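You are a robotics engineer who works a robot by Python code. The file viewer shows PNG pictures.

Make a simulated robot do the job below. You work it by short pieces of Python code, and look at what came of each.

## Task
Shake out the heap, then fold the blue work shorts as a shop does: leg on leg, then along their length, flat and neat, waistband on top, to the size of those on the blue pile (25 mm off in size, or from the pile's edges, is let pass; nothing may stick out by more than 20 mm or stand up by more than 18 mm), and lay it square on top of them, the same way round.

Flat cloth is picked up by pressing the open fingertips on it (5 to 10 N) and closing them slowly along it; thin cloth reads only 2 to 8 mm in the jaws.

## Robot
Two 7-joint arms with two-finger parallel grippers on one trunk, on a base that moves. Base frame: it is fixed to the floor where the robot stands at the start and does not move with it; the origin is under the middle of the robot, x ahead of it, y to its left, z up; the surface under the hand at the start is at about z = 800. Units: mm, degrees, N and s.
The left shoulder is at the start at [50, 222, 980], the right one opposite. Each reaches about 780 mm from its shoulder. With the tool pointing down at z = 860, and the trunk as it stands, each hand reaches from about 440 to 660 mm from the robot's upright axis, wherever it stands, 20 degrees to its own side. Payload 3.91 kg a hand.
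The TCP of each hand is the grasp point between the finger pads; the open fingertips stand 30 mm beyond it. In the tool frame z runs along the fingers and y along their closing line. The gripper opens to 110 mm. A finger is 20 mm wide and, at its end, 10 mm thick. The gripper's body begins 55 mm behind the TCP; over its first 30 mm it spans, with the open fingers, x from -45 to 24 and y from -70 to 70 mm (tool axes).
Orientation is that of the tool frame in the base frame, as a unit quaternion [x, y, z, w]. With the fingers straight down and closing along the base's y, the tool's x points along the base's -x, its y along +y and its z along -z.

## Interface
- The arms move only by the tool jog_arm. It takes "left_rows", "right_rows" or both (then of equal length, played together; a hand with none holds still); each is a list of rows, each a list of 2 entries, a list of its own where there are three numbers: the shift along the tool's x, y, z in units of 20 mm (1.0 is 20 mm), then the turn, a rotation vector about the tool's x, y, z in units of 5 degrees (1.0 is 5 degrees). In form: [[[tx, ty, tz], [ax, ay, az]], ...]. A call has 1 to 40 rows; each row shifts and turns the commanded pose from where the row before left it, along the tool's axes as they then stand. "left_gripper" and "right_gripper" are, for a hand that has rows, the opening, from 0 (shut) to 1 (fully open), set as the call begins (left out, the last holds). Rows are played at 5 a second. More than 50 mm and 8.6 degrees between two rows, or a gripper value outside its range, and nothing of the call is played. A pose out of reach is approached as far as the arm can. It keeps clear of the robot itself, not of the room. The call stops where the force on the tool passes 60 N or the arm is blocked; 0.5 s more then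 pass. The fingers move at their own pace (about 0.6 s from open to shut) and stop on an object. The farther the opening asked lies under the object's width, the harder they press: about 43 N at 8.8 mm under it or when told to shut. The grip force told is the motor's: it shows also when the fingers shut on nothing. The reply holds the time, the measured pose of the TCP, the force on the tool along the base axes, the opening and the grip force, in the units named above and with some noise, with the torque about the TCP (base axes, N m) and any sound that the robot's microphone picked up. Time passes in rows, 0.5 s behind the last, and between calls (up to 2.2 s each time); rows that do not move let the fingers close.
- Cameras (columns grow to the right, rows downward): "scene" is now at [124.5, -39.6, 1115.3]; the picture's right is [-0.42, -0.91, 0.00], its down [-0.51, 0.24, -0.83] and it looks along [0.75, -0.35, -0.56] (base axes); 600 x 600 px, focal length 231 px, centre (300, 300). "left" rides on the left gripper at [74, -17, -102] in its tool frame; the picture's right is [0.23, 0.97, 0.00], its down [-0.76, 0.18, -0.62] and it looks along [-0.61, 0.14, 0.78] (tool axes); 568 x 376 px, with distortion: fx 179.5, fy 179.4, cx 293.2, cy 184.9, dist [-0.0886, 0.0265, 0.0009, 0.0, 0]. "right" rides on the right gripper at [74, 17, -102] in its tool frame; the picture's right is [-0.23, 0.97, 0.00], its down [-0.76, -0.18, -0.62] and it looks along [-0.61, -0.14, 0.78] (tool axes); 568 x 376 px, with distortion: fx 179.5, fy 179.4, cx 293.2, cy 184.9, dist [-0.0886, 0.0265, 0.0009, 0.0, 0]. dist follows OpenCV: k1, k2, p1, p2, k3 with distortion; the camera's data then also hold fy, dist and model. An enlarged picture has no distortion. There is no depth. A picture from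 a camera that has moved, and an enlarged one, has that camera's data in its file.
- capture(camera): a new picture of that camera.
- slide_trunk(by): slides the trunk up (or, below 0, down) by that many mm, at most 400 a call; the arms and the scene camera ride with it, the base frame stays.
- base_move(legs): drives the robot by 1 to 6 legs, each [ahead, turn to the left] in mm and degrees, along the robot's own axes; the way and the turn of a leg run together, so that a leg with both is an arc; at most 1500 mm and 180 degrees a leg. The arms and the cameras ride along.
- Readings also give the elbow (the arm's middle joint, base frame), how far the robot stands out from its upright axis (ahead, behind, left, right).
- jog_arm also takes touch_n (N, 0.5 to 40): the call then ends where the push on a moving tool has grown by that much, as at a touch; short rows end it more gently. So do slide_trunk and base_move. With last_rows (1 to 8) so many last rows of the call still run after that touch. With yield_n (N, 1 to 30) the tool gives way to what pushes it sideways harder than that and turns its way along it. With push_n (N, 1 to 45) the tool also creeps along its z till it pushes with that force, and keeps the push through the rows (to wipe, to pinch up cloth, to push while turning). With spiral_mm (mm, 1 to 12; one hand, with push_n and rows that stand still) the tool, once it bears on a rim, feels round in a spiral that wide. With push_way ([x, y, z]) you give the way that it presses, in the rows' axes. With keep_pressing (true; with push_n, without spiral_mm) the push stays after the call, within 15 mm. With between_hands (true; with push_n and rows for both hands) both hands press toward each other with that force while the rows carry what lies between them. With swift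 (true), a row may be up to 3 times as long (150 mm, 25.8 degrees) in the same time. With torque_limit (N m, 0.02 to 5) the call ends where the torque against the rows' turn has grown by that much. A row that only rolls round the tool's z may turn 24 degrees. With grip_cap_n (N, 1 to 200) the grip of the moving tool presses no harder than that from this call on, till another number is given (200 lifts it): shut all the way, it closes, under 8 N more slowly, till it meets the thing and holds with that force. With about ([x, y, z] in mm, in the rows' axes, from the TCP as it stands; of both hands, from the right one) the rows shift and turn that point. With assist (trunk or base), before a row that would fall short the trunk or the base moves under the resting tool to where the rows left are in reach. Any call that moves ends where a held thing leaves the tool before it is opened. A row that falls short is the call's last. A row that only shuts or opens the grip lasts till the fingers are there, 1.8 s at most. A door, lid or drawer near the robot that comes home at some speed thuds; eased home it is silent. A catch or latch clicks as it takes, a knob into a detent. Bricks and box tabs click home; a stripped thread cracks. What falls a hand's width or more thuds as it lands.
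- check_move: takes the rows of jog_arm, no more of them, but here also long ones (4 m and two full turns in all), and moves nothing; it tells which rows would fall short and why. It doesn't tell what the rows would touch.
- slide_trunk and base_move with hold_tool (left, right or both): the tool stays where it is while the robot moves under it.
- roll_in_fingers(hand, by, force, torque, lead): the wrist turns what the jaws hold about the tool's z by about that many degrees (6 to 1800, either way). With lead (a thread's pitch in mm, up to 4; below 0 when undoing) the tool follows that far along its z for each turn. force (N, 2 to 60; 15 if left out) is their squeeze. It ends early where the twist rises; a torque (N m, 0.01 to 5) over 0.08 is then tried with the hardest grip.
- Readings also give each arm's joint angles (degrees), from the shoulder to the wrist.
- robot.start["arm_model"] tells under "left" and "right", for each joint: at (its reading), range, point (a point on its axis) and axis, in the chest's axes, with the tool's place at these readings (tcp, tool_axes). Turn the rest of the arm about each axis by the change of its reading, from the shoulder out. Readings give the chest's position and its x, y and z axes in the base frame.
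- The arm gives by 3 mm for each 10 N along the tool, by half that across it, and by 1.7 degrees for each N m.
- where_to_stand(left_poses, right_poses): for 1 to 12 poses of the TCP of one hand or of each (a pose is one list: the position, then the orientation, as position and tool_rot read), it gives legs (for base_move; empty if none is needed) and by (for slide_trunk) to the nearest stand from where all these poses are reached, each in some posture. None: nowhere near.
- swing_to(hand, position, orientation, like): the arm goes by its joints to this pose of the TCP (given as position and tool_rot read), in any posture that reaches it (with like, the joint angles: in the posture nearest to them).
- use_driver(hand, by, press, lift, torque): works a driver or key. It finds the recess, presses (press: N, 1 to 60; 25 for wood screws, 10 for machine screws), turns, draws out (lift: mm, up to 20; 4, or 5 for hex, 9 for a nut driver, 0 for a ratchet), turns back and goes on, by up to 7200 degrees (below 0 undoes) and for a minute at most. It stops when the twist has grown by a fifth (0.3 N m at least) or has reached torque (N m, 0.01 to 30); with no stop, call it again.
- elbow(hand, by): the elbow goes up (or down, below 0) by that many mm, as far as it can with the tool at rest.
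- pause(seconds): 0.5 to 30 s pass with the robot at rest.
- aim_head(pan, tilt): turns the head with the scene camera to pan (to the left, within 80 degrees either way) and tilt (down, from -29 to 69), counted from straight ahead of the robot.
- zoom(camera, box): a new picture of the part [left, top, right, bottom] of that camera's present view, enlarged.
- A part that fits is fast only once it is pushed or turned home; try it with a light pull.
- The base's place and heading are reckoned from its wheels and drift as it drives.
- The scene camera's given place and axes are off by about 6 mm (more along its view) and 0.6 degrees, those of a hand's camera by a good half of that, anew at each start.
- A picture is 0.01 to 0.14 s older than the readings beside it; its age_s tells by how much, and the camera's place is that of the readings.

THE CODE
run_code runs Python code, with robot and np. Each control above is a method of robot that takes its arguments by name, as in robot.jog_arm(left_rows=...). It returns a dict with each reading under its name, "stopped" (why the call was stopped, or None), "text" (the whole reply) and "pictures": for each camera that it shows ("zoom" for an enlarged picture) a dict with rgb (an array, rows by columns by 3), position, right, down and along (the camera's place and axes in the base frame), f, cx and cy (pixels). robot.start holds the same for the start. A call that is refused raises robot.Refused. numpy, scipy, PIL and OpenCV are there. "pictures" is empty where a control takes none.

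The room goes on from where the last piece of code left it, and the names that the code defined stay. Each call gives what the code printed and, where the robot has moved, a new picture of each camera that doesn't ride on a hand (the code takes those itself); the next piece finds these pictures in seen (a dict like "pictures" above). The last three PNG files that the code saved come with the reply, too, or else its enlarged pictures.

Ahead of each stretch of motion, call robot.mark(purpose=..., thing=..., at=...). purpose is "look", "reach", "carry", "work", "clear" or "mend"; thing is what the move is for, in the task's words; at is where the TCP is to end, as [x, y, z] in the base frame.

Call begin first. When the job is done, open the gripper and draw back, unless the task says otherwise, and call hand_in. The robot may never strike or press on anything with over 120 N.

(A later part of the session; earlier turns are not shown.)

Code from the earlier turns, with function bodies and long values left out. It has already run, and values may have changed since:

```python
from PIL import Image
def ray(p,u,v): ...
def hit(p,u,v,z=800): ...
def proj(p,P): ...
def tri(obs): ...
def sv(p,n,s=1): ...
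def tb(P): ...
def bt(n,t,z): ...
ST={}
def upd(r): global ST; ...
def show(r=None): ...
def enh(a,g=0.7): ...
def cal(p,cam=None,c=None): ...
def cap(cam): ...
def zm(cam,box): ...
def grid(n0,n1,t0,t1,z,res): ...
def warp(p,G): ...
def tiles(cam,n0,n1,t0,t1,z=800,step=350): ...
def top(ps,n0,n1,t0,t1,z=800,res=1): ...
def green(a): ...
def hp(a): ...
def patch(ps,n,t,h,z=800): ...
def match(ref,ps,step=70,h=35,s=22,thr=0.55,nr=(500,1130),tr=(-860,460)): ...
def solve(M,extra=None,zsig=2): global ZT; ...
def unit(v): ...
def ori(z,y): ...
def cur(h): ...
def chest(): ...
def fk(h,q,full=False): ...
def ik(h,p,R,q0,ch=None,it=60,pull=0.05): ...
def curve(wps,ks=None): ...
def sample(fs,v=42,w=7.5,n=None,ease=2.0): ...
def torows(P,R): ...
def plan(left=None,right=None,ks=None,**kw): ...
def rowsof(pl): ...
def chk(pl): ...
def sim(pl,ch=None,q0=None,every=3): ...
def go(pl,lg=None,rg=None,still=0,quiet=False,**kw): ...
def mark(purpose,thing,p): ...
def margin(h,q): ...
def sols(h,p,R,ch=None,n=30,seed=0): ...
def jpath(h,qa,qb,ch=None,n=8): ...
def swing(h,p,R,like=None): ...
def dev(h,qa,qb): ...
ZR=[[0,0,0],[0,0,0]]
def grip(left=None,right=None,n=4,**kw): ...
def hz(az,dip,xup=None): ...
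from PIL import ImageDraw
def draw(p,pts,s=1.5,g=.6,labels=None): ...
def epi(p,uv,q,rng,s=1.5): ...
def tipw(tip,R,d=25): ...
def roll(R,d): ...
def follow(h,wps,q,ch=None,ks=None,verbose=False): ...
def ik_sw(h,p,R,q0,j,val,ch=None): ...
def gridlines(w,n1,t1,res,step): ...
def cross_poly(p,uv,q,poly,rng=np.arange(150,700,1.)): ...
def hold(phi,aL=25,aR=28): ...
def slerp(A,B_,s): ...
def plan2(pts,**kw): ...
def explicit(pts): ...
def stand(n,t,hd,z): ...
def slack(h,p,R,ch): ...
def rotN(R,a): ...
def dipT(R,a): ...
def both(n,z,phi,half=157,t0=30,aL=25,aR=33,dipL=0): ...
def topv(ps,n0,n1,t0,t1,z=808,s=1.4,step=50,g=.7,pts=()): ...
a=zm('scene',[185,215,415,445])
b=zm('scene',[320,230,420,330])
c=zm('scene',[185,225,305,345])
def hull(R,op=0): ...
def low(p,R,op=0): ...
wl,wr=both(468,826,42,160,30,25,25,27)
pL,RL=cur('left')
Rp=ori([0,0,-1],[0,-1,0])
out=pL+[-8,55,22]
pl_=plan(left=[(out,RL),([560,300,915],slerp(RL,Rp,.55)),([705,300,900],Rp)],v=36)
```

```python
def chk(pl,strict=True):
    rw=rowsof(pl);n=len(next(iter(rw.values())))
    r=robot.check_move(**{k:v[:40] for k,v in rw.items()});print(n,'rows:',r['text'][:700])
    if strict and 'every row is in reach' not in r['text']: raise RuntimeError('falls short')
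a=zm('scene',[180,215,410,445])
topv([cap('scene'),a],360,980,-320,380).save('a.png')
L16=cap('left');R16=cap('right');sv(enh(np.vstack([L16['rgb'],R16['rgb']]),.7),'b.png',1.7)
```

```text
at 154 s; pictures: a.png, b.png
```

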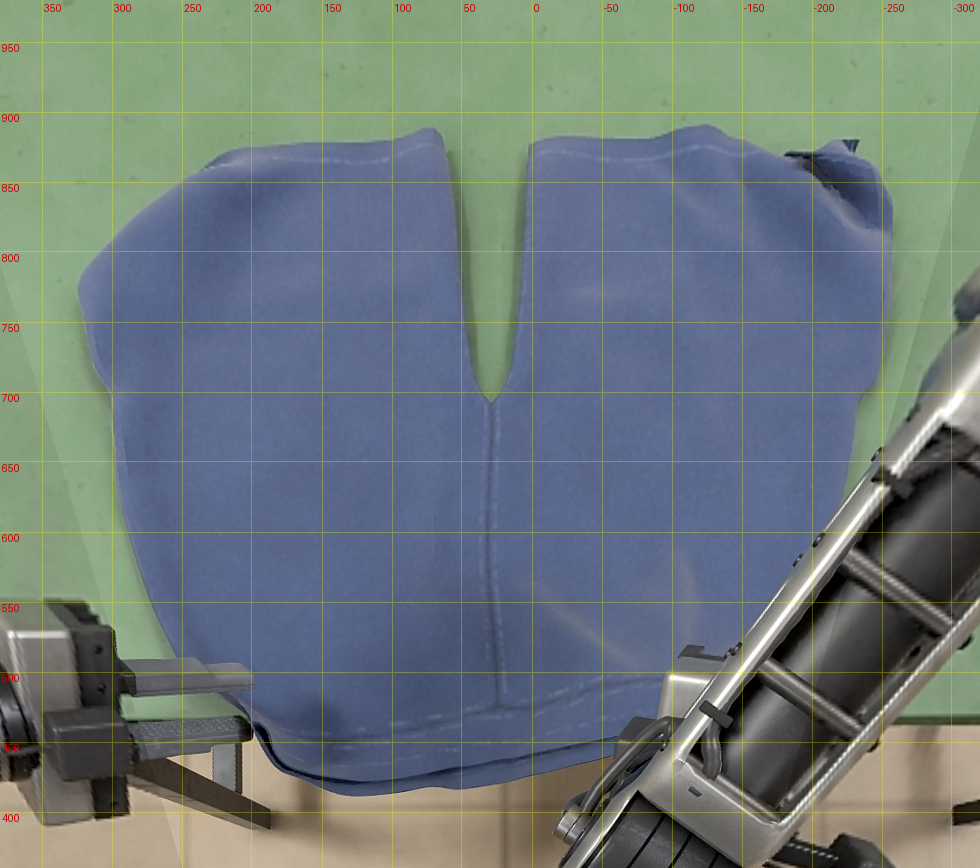

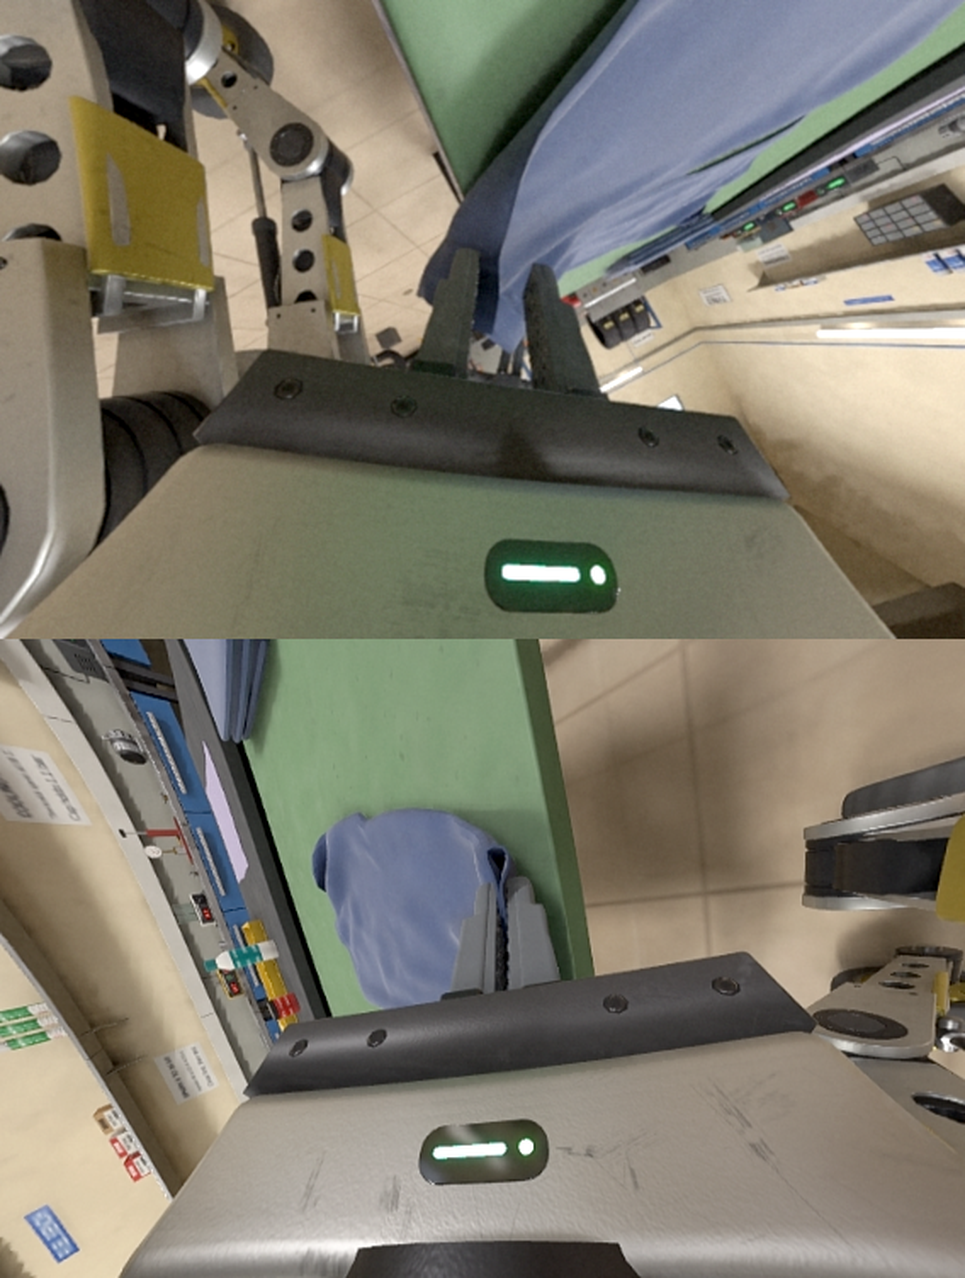

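```python
pl_=plan(left=[(pL+[-8,50,12],RL),([560,305,915],slerp(RL,Rp,.55)),([725,300,895],Rp)],v=36);chk(pl_)
mark('reach','left leg of the blue work shorts',[725,295,835])
go(pl_,lg=0.45)
L17=cap('left');l17=zm('left',[170,0,420,190]);a=zm('scene',[180,215,410,445])
draw(L17,[],2).save('a.png');draw(l17,[],2).save('b.png');topv([cap('scene'),a],360,980,-320,380).save('c.png')
```

```text
15 rows: every row is in reach
left at [725.1 300.  895.1] err [0.1 0.  0.1] 0.1 F [-0.5, 1.8, 0.6] open 49.3 grip 0.0 q [  50.   36.  -46.   77.   55.  -97. -154.]
rows 15 t 157.5 stopped None ["left joints allow a turn about the tool's z of: [20.0, -360.0]"]
at 157 s; pictures: scene, a.png, b.png, c.png
```

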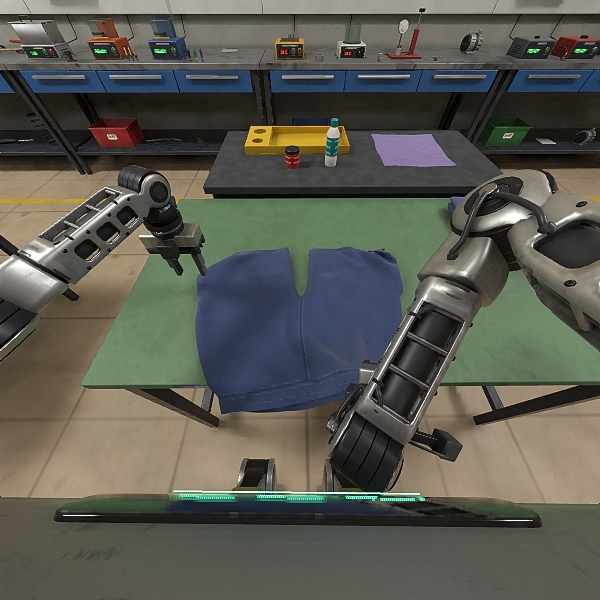

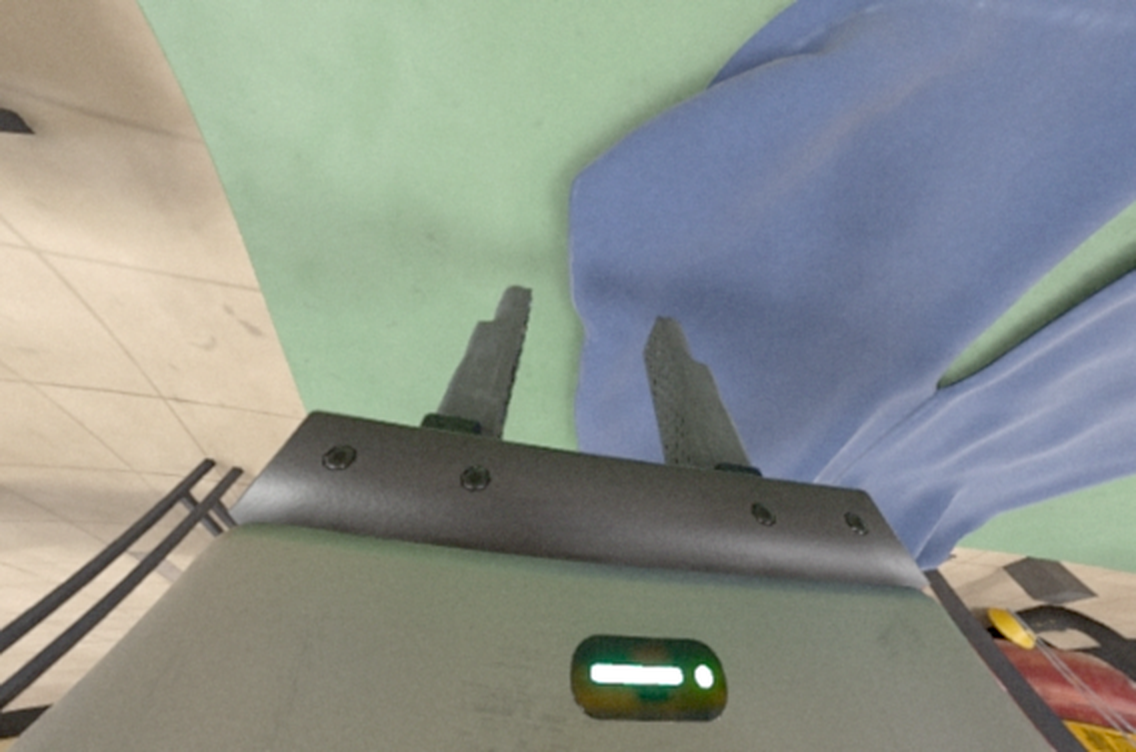

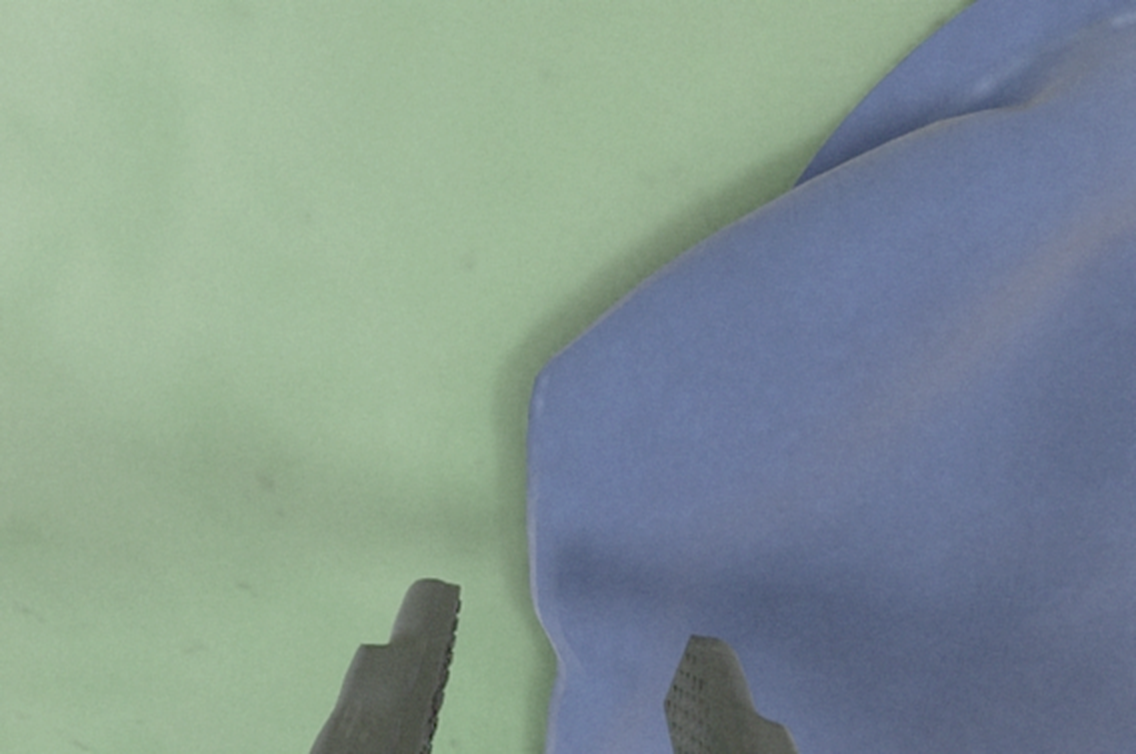

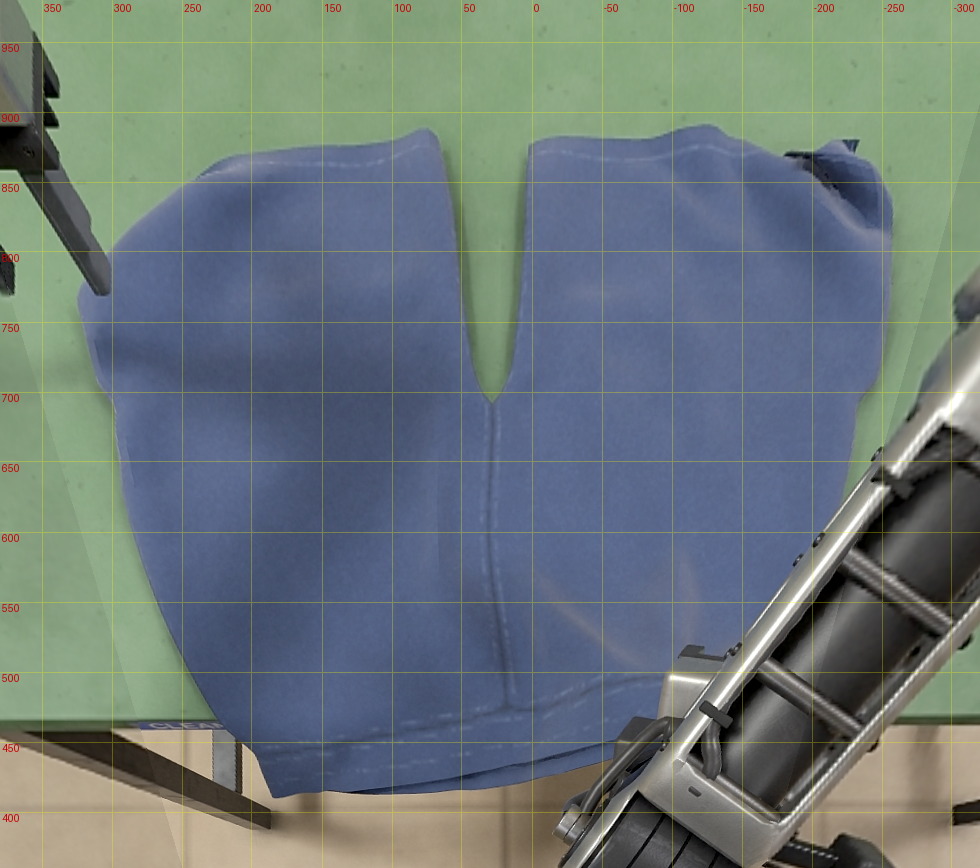

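```python
def tv2(p,u,v,n1,t1,z=808,s=1.4): return proj(p,bt(n1-v/s,t1-u/s,z))
for nm,(uv,xy) in dict(notch=((560,665),(114,405)),nose=((535,385),(78,292)),crotch=(None,(492,403))).items():
    if uv is None: X,e=tri([(L17,938/2,387/2),(a,*tv2(a,*xy,980,380))])
    else: X,e=tri([(l17,uv[0]/2,uv[1]/2),(a,*tv2(a,*xy,980,380))])
    print(nm,tb(X).round(0),np.round(e,1))
print([tb(hit(l17,u/2,v/2,815)).round(0) for u,v in((529,450),(531,540),(537,610))])
```

```text
notch [686. 293. 815.] [2. 2.]
nose [764. 317. 818.] [2.2 2.2]
crotch [694.  27. 808.] [2.1 2.1]
[array([749., 313., 815.]), array([726., 308., 815.]), array([704., 302., 815.])]
at 157 s; pictures: none, as the robot has not moved
```

```python
mark('reach','left leg of the blue work shorts',[718,287,833])
go(plan(left=[([719,288,862],Rp),([718,287,842],Rp)],v=22))
r=upd(robot.jog_arm(left_rows=[ZR]*3,push_n=6));print(r['text'])
sv(enh(zm('left',[200,60,420,230])['rgb']),'a.png',1.6)
```

```text
left at [717.8 287.1 841.9] err [-0.2  0.1 -0.1] 0.2 F [-0.7, -0.3, 0.1] open 49.3 grip 0.0 q [  46.   34.  -48.   74.   52.  -91. -153.]
rows 5 t 158.9 stopped None ["left joints allow a turn about the tool's z of: [20.0, -360.0]"]
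t: 159.8
left_position: [773.0, -21.6, 837.1]
left_tool_rot: [0.979, -0.204, 0.001, 0.0]
left_ft_force: [0.2, -1.7, 2.5]
left_mean force: [0.27, -1.68, 1.72]
left_torque: [-0.03, -0.09, 0.07]
left_opening: 49.3
left_grip_force: 0.0
left_joint angles: [45.4, 33.4, -48.5, 73.2, 52.1, -90.1, -153.4]
left_elbow: [576.0, 189.0, 1038.0]
right_position: [364.4, -286.1, 878.9]
right_tool_rot: [-0.448, 0.81, -0.379, 0.002]
right_ft_force: [-0.9, 1.4, -1.9]
right_mean force: [-0.92, 1.25, -1.92]
right_torque: [-0.14, -0.26, -0.05]
right_opening: 3.2
right_grip_force: 43.4
right_joint angles: [79.5, 3.4, -137.3, 134.5, 47.3, -111.3, 63.5]
right_elbow: [422.0, -399.0, 1141.0]
left joints allow a turn about the tool's z of: [20.0, -360.0]
trunk travel left (down, up): [-451.0, 31.0]
robot x, y, heading: [201.0, -55.0, -24.1]
stands out: [610.0, 290.0, 450.0, 300.0]
chest position: [202.8, -53.8, 1209.2]
chest axes: [[0.9138, -0.4062, -0.0001], [0.4062, 0.9138, 0.0], [0.0001, 0.0, 1.0]]
head pan, tilt: [0.0, 55.0]
at 160 s; pictures: scene, a.png
```

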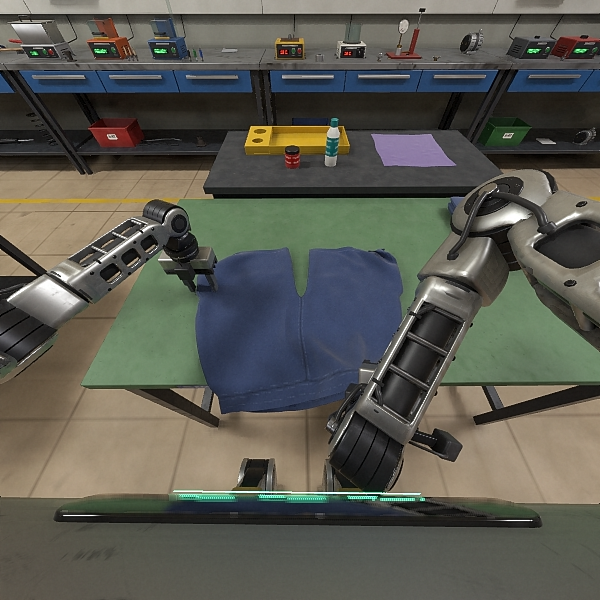

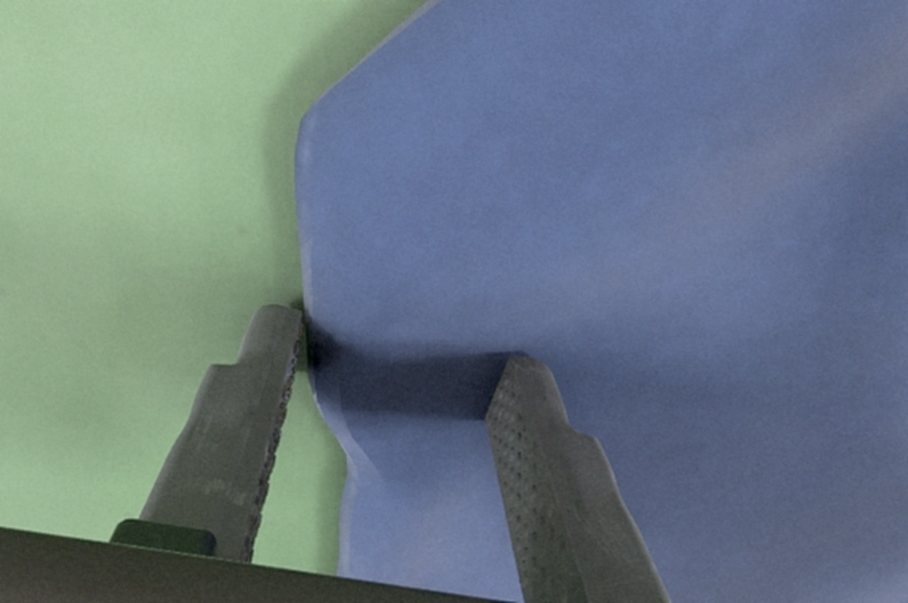

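```python
def push(h,n,f,**kw):
    r=upd(robot.jog_arm(**{h+'_rows':[ZR]*n},push_n=f,**kw));print('push',h,cur(h)[0].round(1),ST.get(h+'_mean force'),ST[h+'_ft_force'],r['stopped']);return r
def pinch(h,shift,f=6,cap=7,n=6,k=4):
    R=cur(h)[1];s=R.T@np.array(shift,float)/20/k
    rows=[[s.round(4).tolist(),[0,0,0]]]*k+[ZR]*(n-k)
    r=upd(robot.jog_arm(**{h+'_rows':rows,h+'_gripper':0},push_n=f,grip_cap_n=cap))
    print('pinch',h,cur(h)[0].round(1),ST[h+'_ft_force'],'open',ST[h+'_opening'],'grip',ST[h+'_grip_force'],r['t'],r['stopped']);return r
mark('work','left leg of the blue work shorts',[718,270,834])
push('left',3,6)
pinch('left',[0,-16,0])
sv(enh(zm('left',[200,60,420,230])['rgb']),'a.png',1.6)
sv(enh(zm('scene',[165,235,265,335])['rgb']),'b.png',1.3)
```

```text
push left [718.1 287.3 833.9] [-0.37, -0.1, 1.74] [-0.4, 0.7, 1.4] None
pinch left [718.2 270.3 832.4] [0.2, -0.3, 5.7] open 27.2 grip 1.0 162.4 None
at 163 s; pictures: scene, a.png, b.png
```

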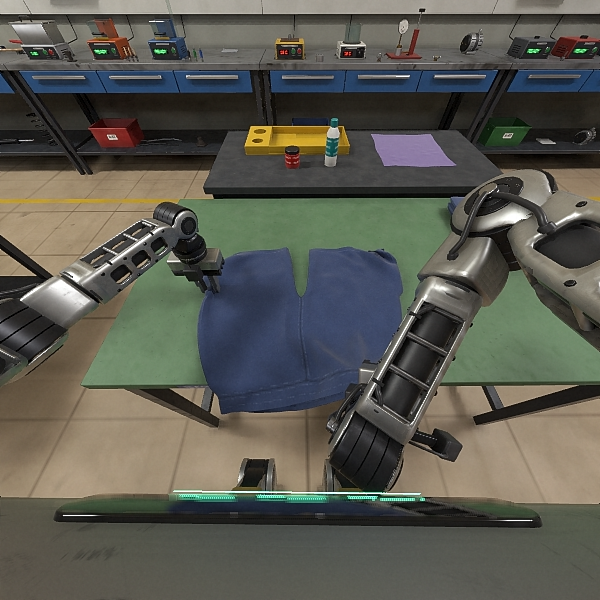

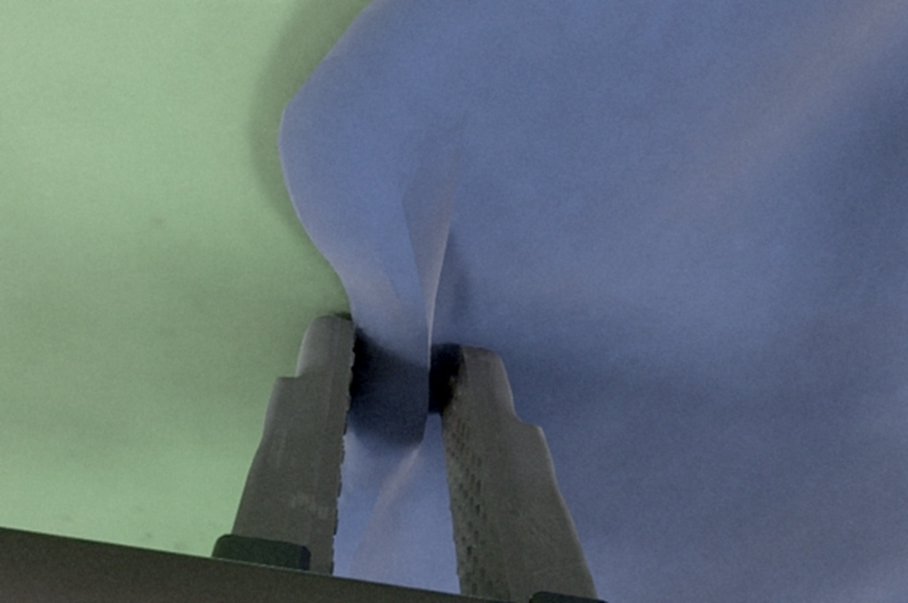

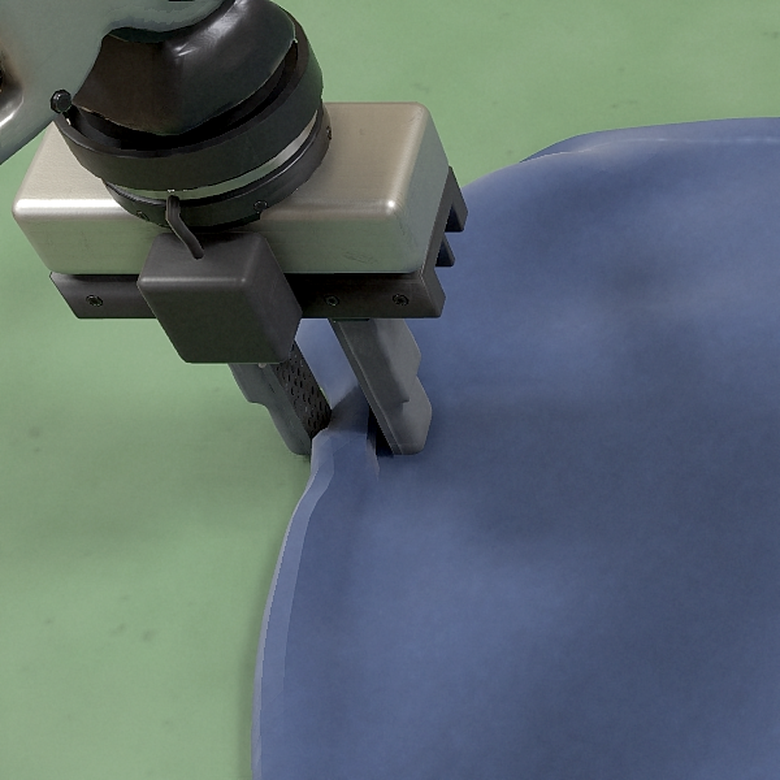

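```python
pinch('left',[0,-6,0],cap=200,n=3,k=2)
if ST['left_opening']>2.4:
    go(plan(left=[([722,255,885],Rp),([728,222,945],Rp)],v=28))
L18=cap('left');draw(L18,[],2).save('a.png')
sv(enh(zm('scene',[165,205,315,355])['rgb']),'b.png',1.5)
```

```text
pinch left [718.4 265.7 832.5] [1.1, -0.1, 8.1] open 5.1 grip 12.4 163.3 None
left at [728.5 221.  943.2] err [ 0.5 -1.  -1.8] 0.3 F [-0.2, 0.0, 2.3] open 3.8 grip 42.9 q [  57.   29.  -51.   80.   57. -104. -143.]
rows 7 t 165.1 stopped None ["left joints allow a turn about the tool's z of: [30.0, -320.0]"]
at 166 s; pictures: scene, a.png, b.png
```

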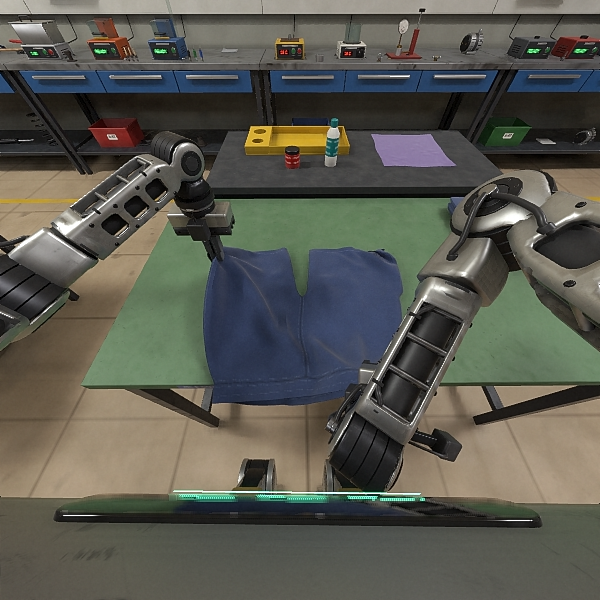

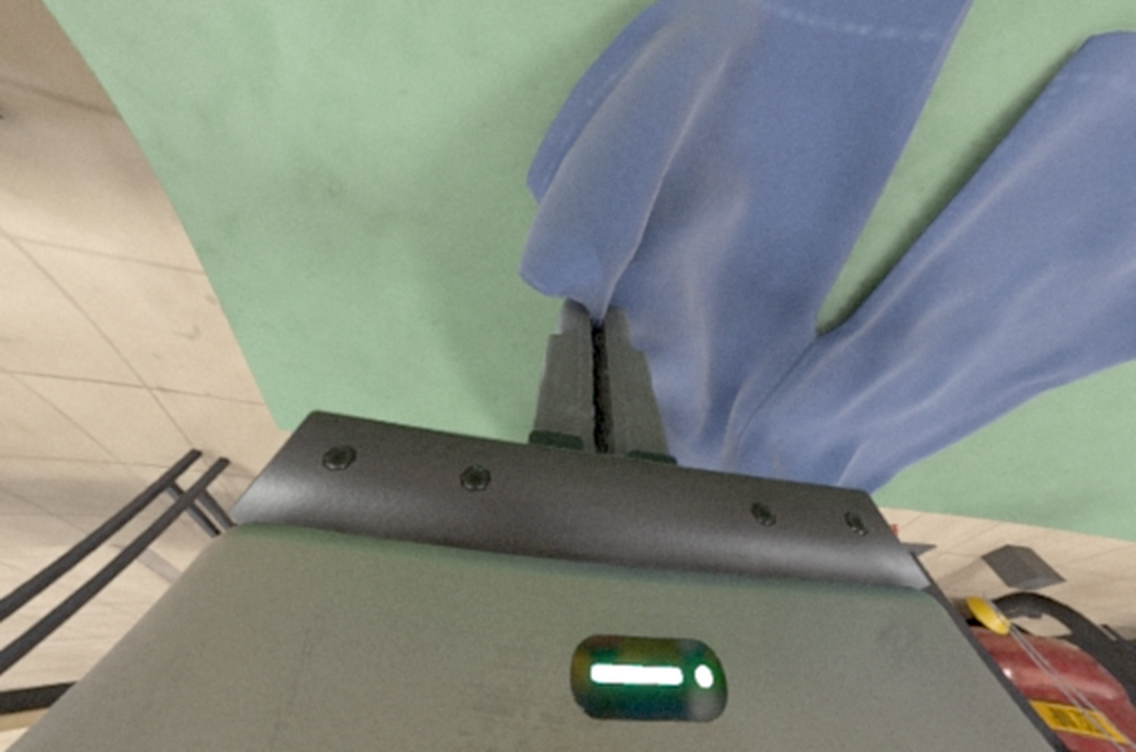

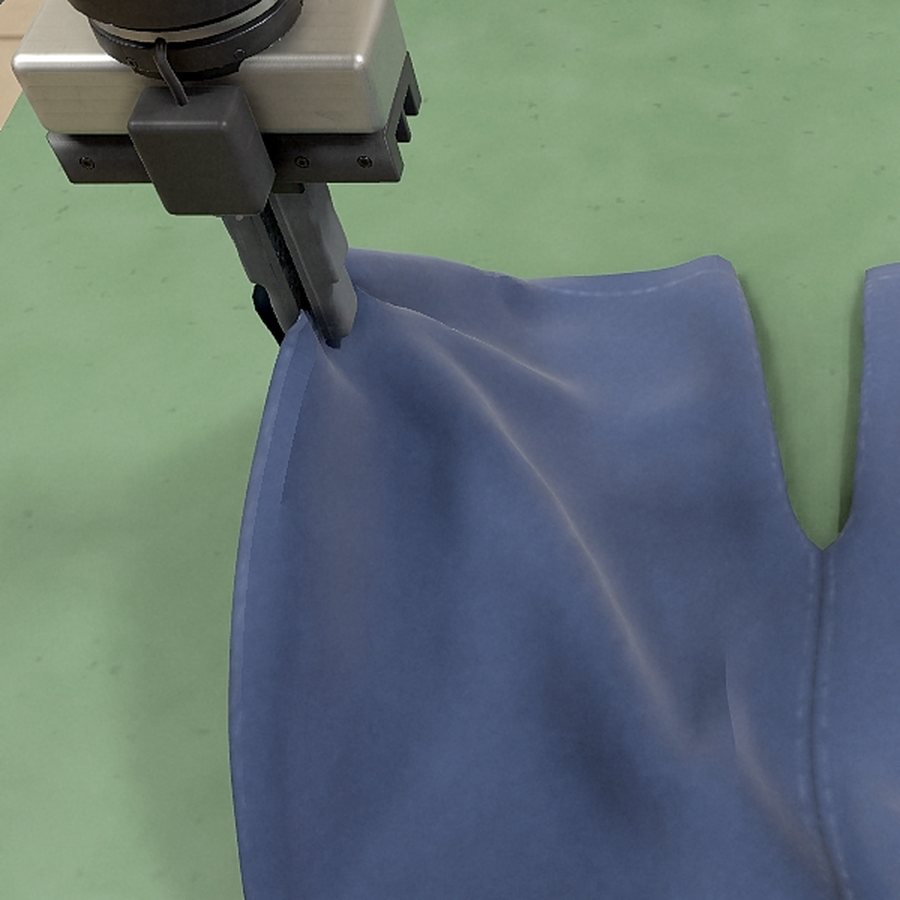

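```python
l18=zm('left',[210,0,400,170]);draw(l18,[],2,.6).save('a.png')
s18=zm('scene',[185,225,265,305]);draw(s18,[],1.4,.5).save('b.png')
R18=cap('right');r18=zm('right',[130,100,310,240]);draw(r18,[],2,.6).save('c.png')
```

```text
at 166 s; pictures: a.png, b.png, c.png
```

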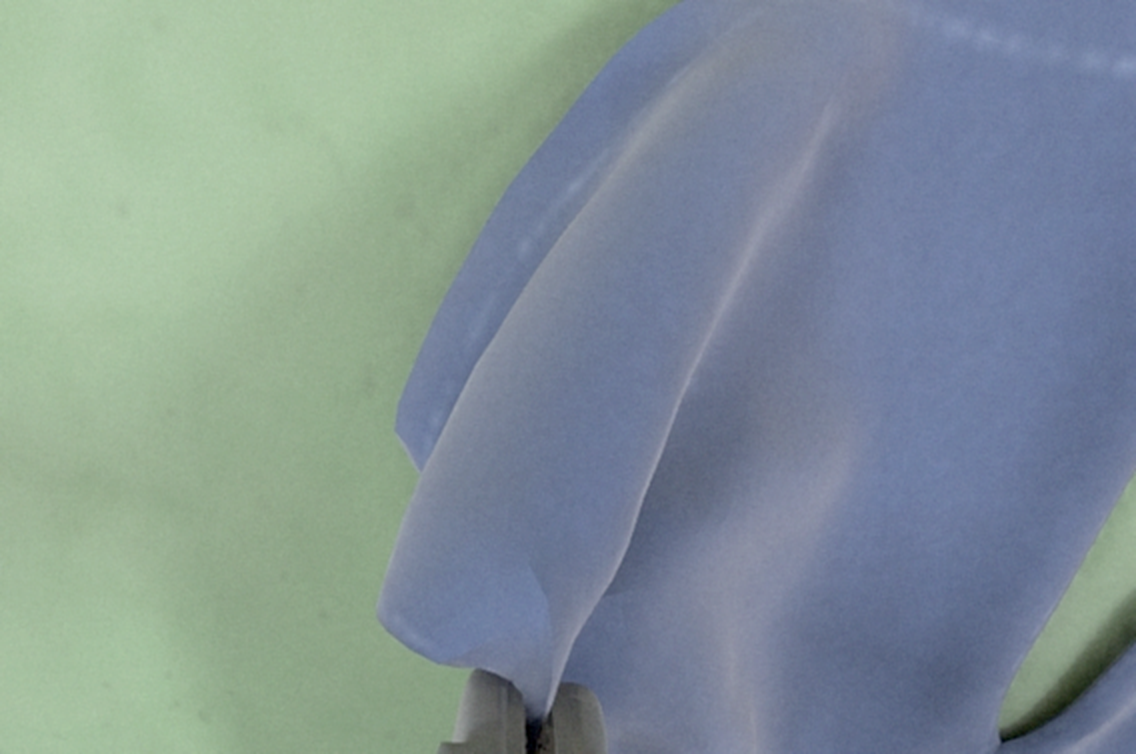

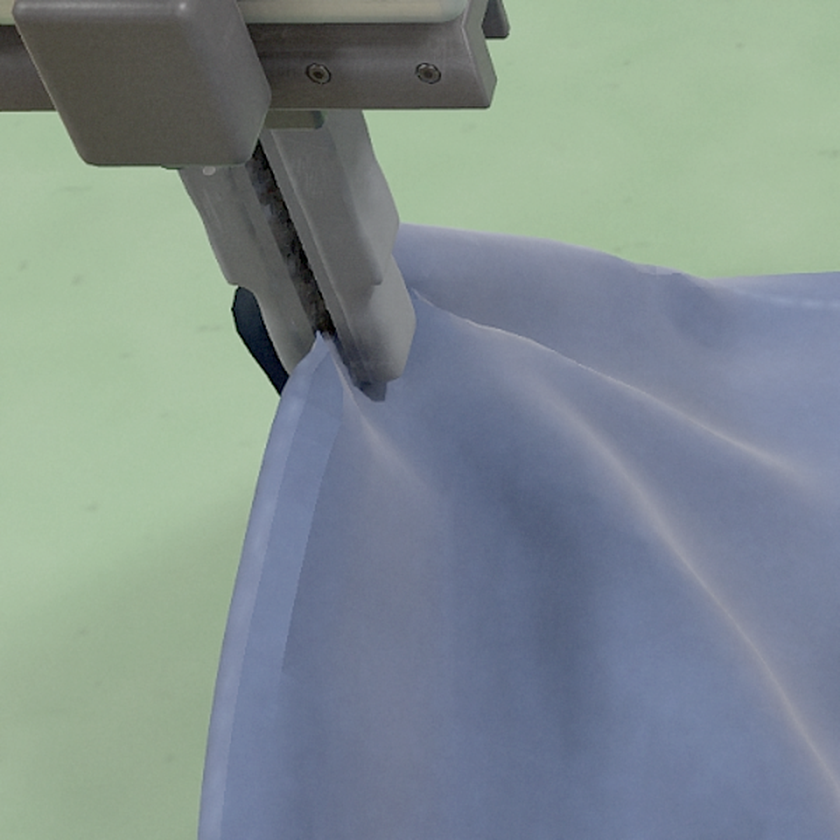

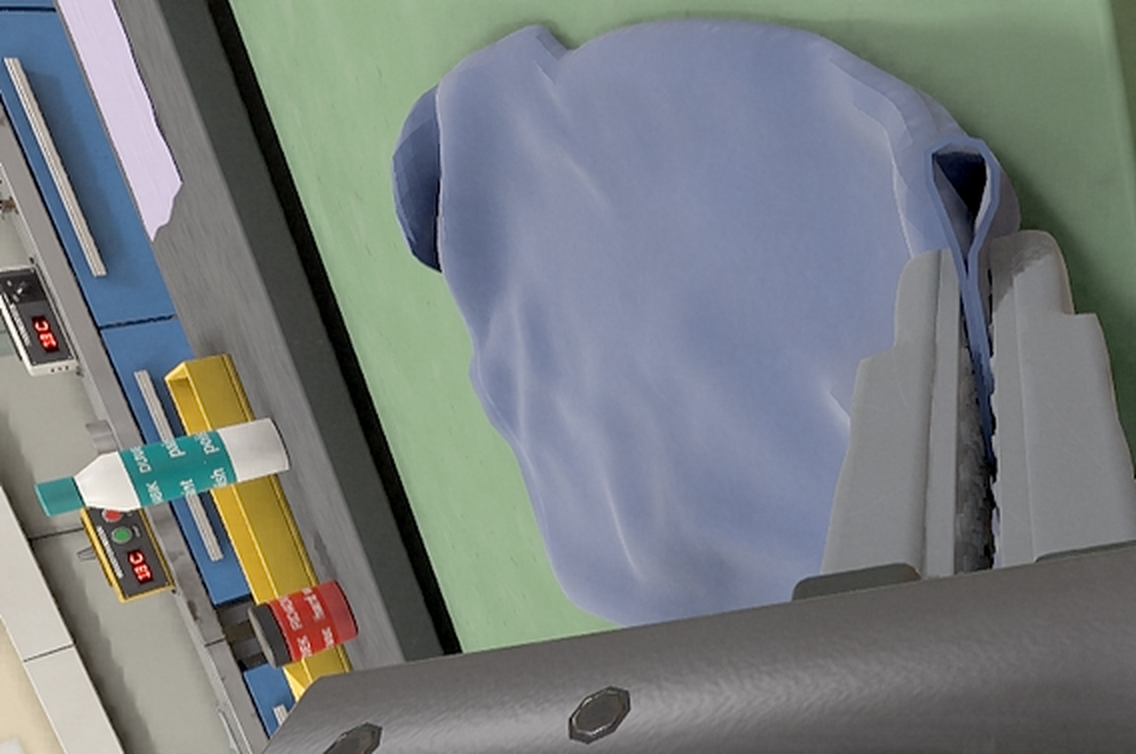

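```python
print([tb(hit(l18,397/2,430/2,z)).round(0) for z in(805,830)])
def tp(tip,R): return tipw(tip,R,30)
Rt=dipT(Rp,-42);print(Rt[:,2])
pl_=plan(left=[tp([752,240,925],Rt),tp([748,262,870],dipT(Rp,-40)),tp([730,268,825],dipT(Rp,-22)),tp([724,268,808],dipT(Rp,-8))],v=24,w=7);chk(pl_)
mark('work','left leg of the blue work shorts',pl_['left'][0][-1])
go(pl_)
L19=cap('left');draw(L19,[],2).save('a.png')
a=zm('scene',[180,215,410,445]);topv([cap('scene'),a],360,980,-320,380).save('c.png')
```

```text
[array([750., 261., 805.]), array([756., 258., 830.])]
[ 0.66913061  0.         -0.74314483]
16 rows: every row is in reach
left at [718.8 268.1 838.6] err [-1.   0.1  0.9] 0.4 F [0.3, 0.3, 3.3] open 3.8 grip 43.1 q [  46.   37.  -56.   81.   52.  -82. -145.]
rows 16 t 169.7 stopped None ["left joints allow a turn about the tool's z of: [30.0, -360.0]"]
at 170 s; pictures: scene, a.png, c.png
```

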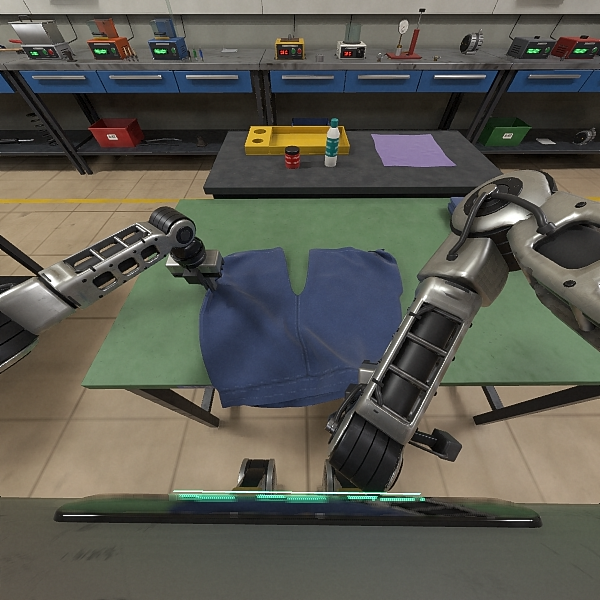

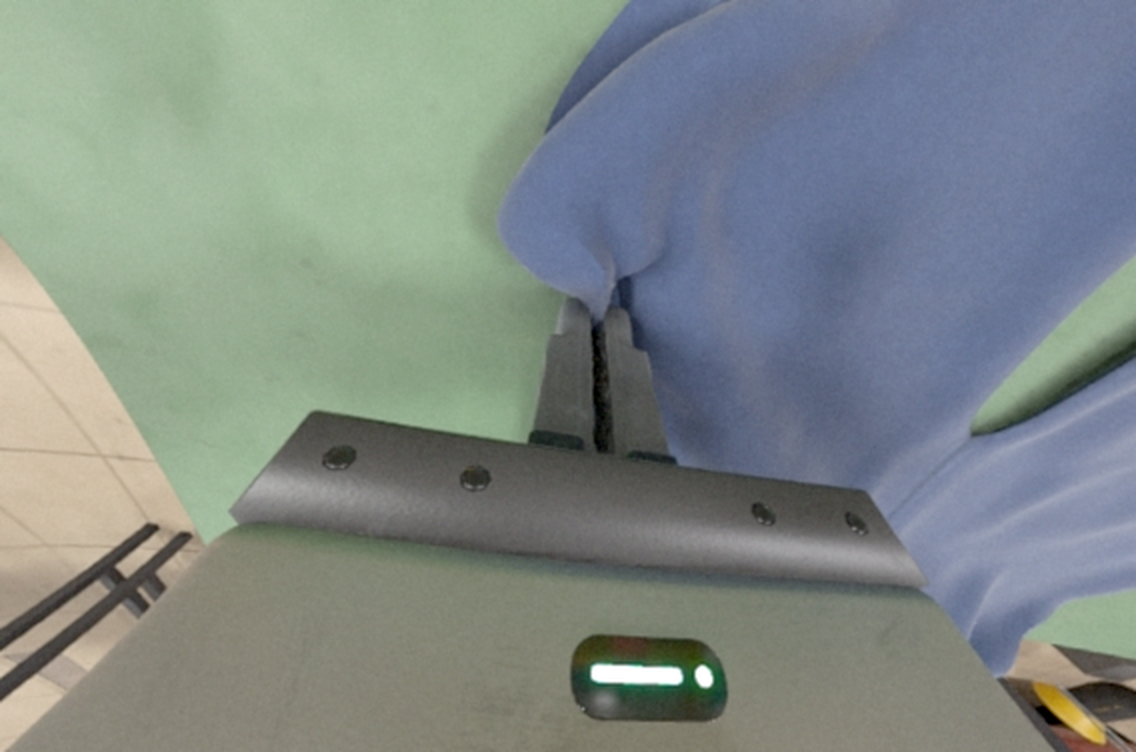

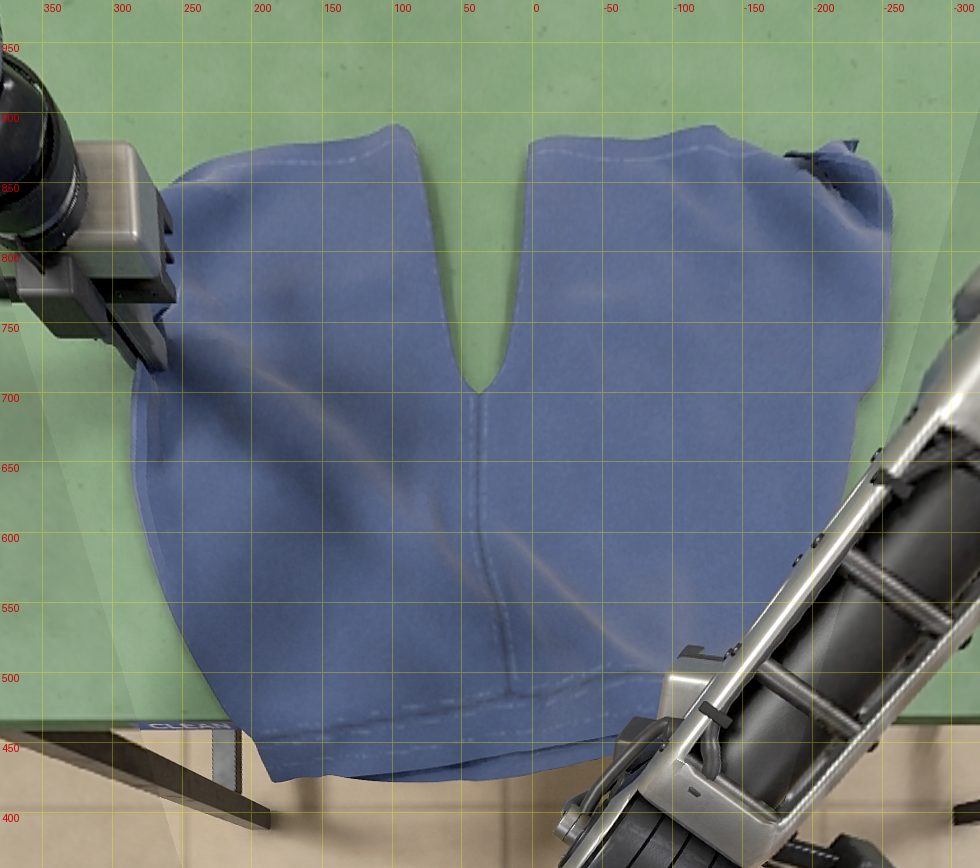

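```python
l19=zm('left',[220,0,400,170]);draw(l19,[],2,.6).save('a.png')
topv([L19,l19],680,900,130,370,z=805,s=4,step=20).save('b.png')
```

```text
at 170 s; pictures: a.png, b.png
```

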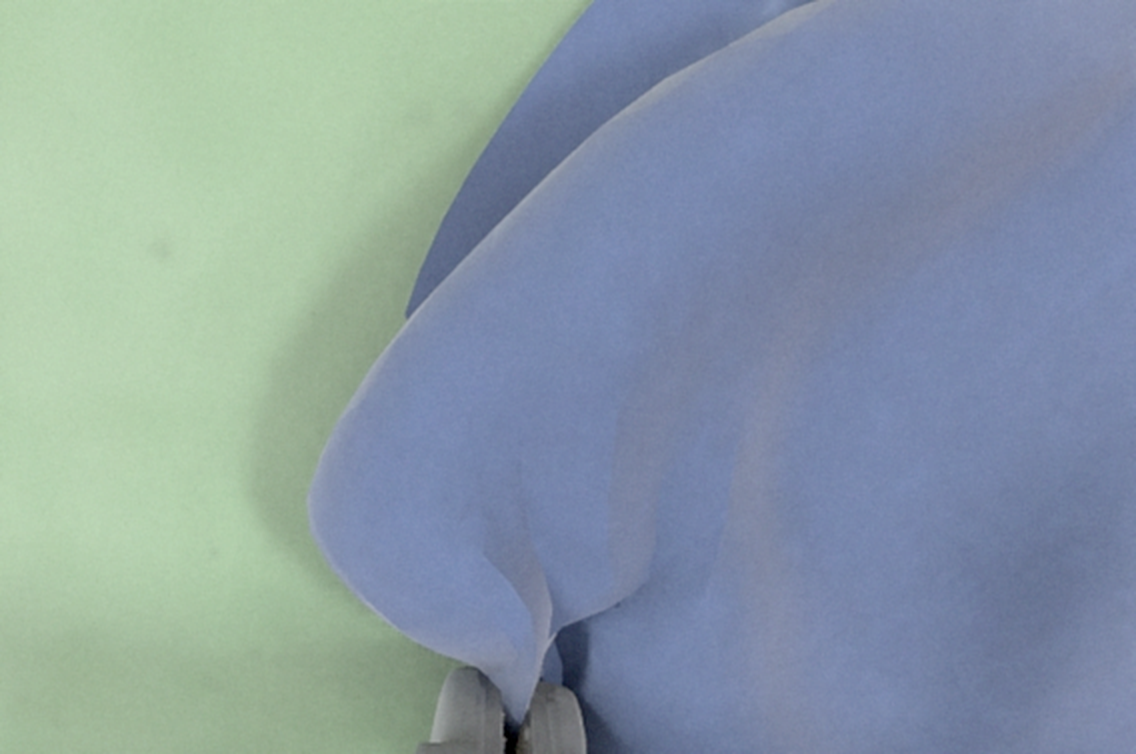

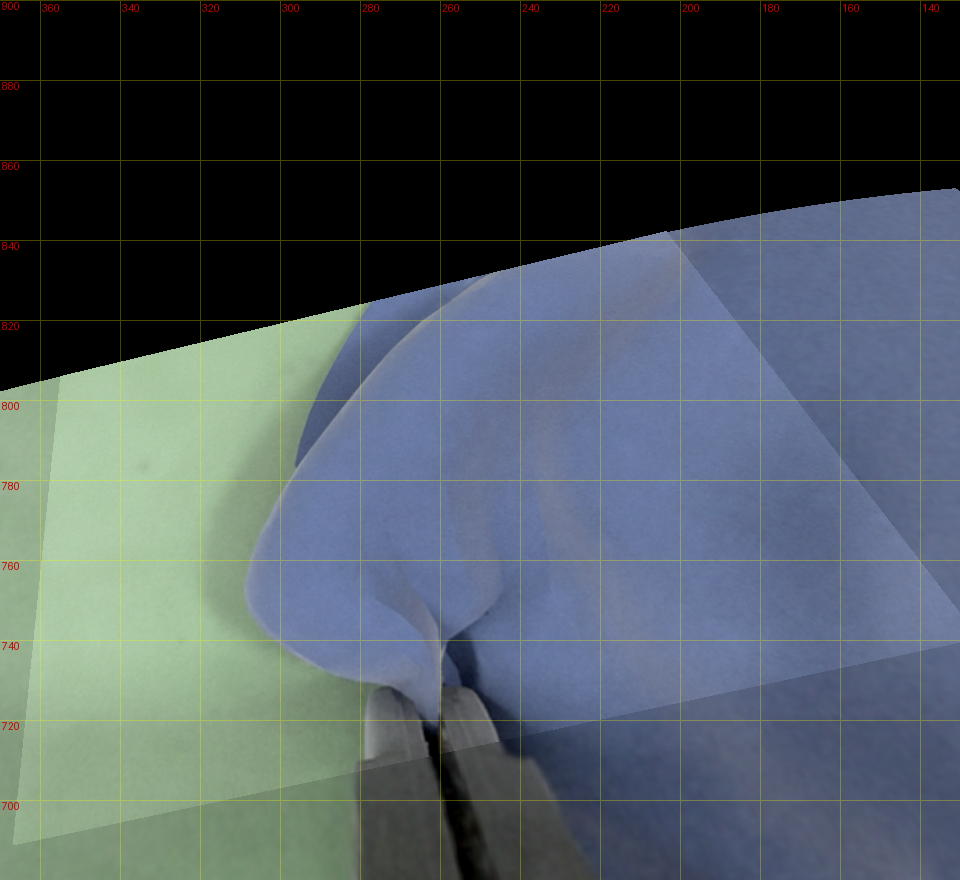

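```python
mark('mend','tucked left hem corner of the blue work shorts',[700,205,845])
Rt=dipT(Rp,-12)
pl_=plan(left=[tp([716,250,850],Rt),tp([700,213,858],Rt),tp([688,196,835],Rt),tp([686,194,812],Rt)],v=20);chk(pl_)
go(pl_)
L19=cap('left');draw(L19,[],2).save('a.png')
a=zm('scene',[180,215,410,445]);topv([cap('scene'),a],360,980,-320,380).save('c.png')
```

```text
10 rows: every row is in reach
left at [680.7 194.9 842.2] err [0.9 0.9 0.9] 0.3 F [1.2, 1.1, 4.3] open 3.8 grip 42.5 q [  42.   34.  -59.   95.   44.  -85. -130.]
rows 10 t 172.0 stopped None ["left joints allow a turn about the tool's z of: [50.0, -240.0]"]
at 172 s; pictures: scene, a.png, c.png
```

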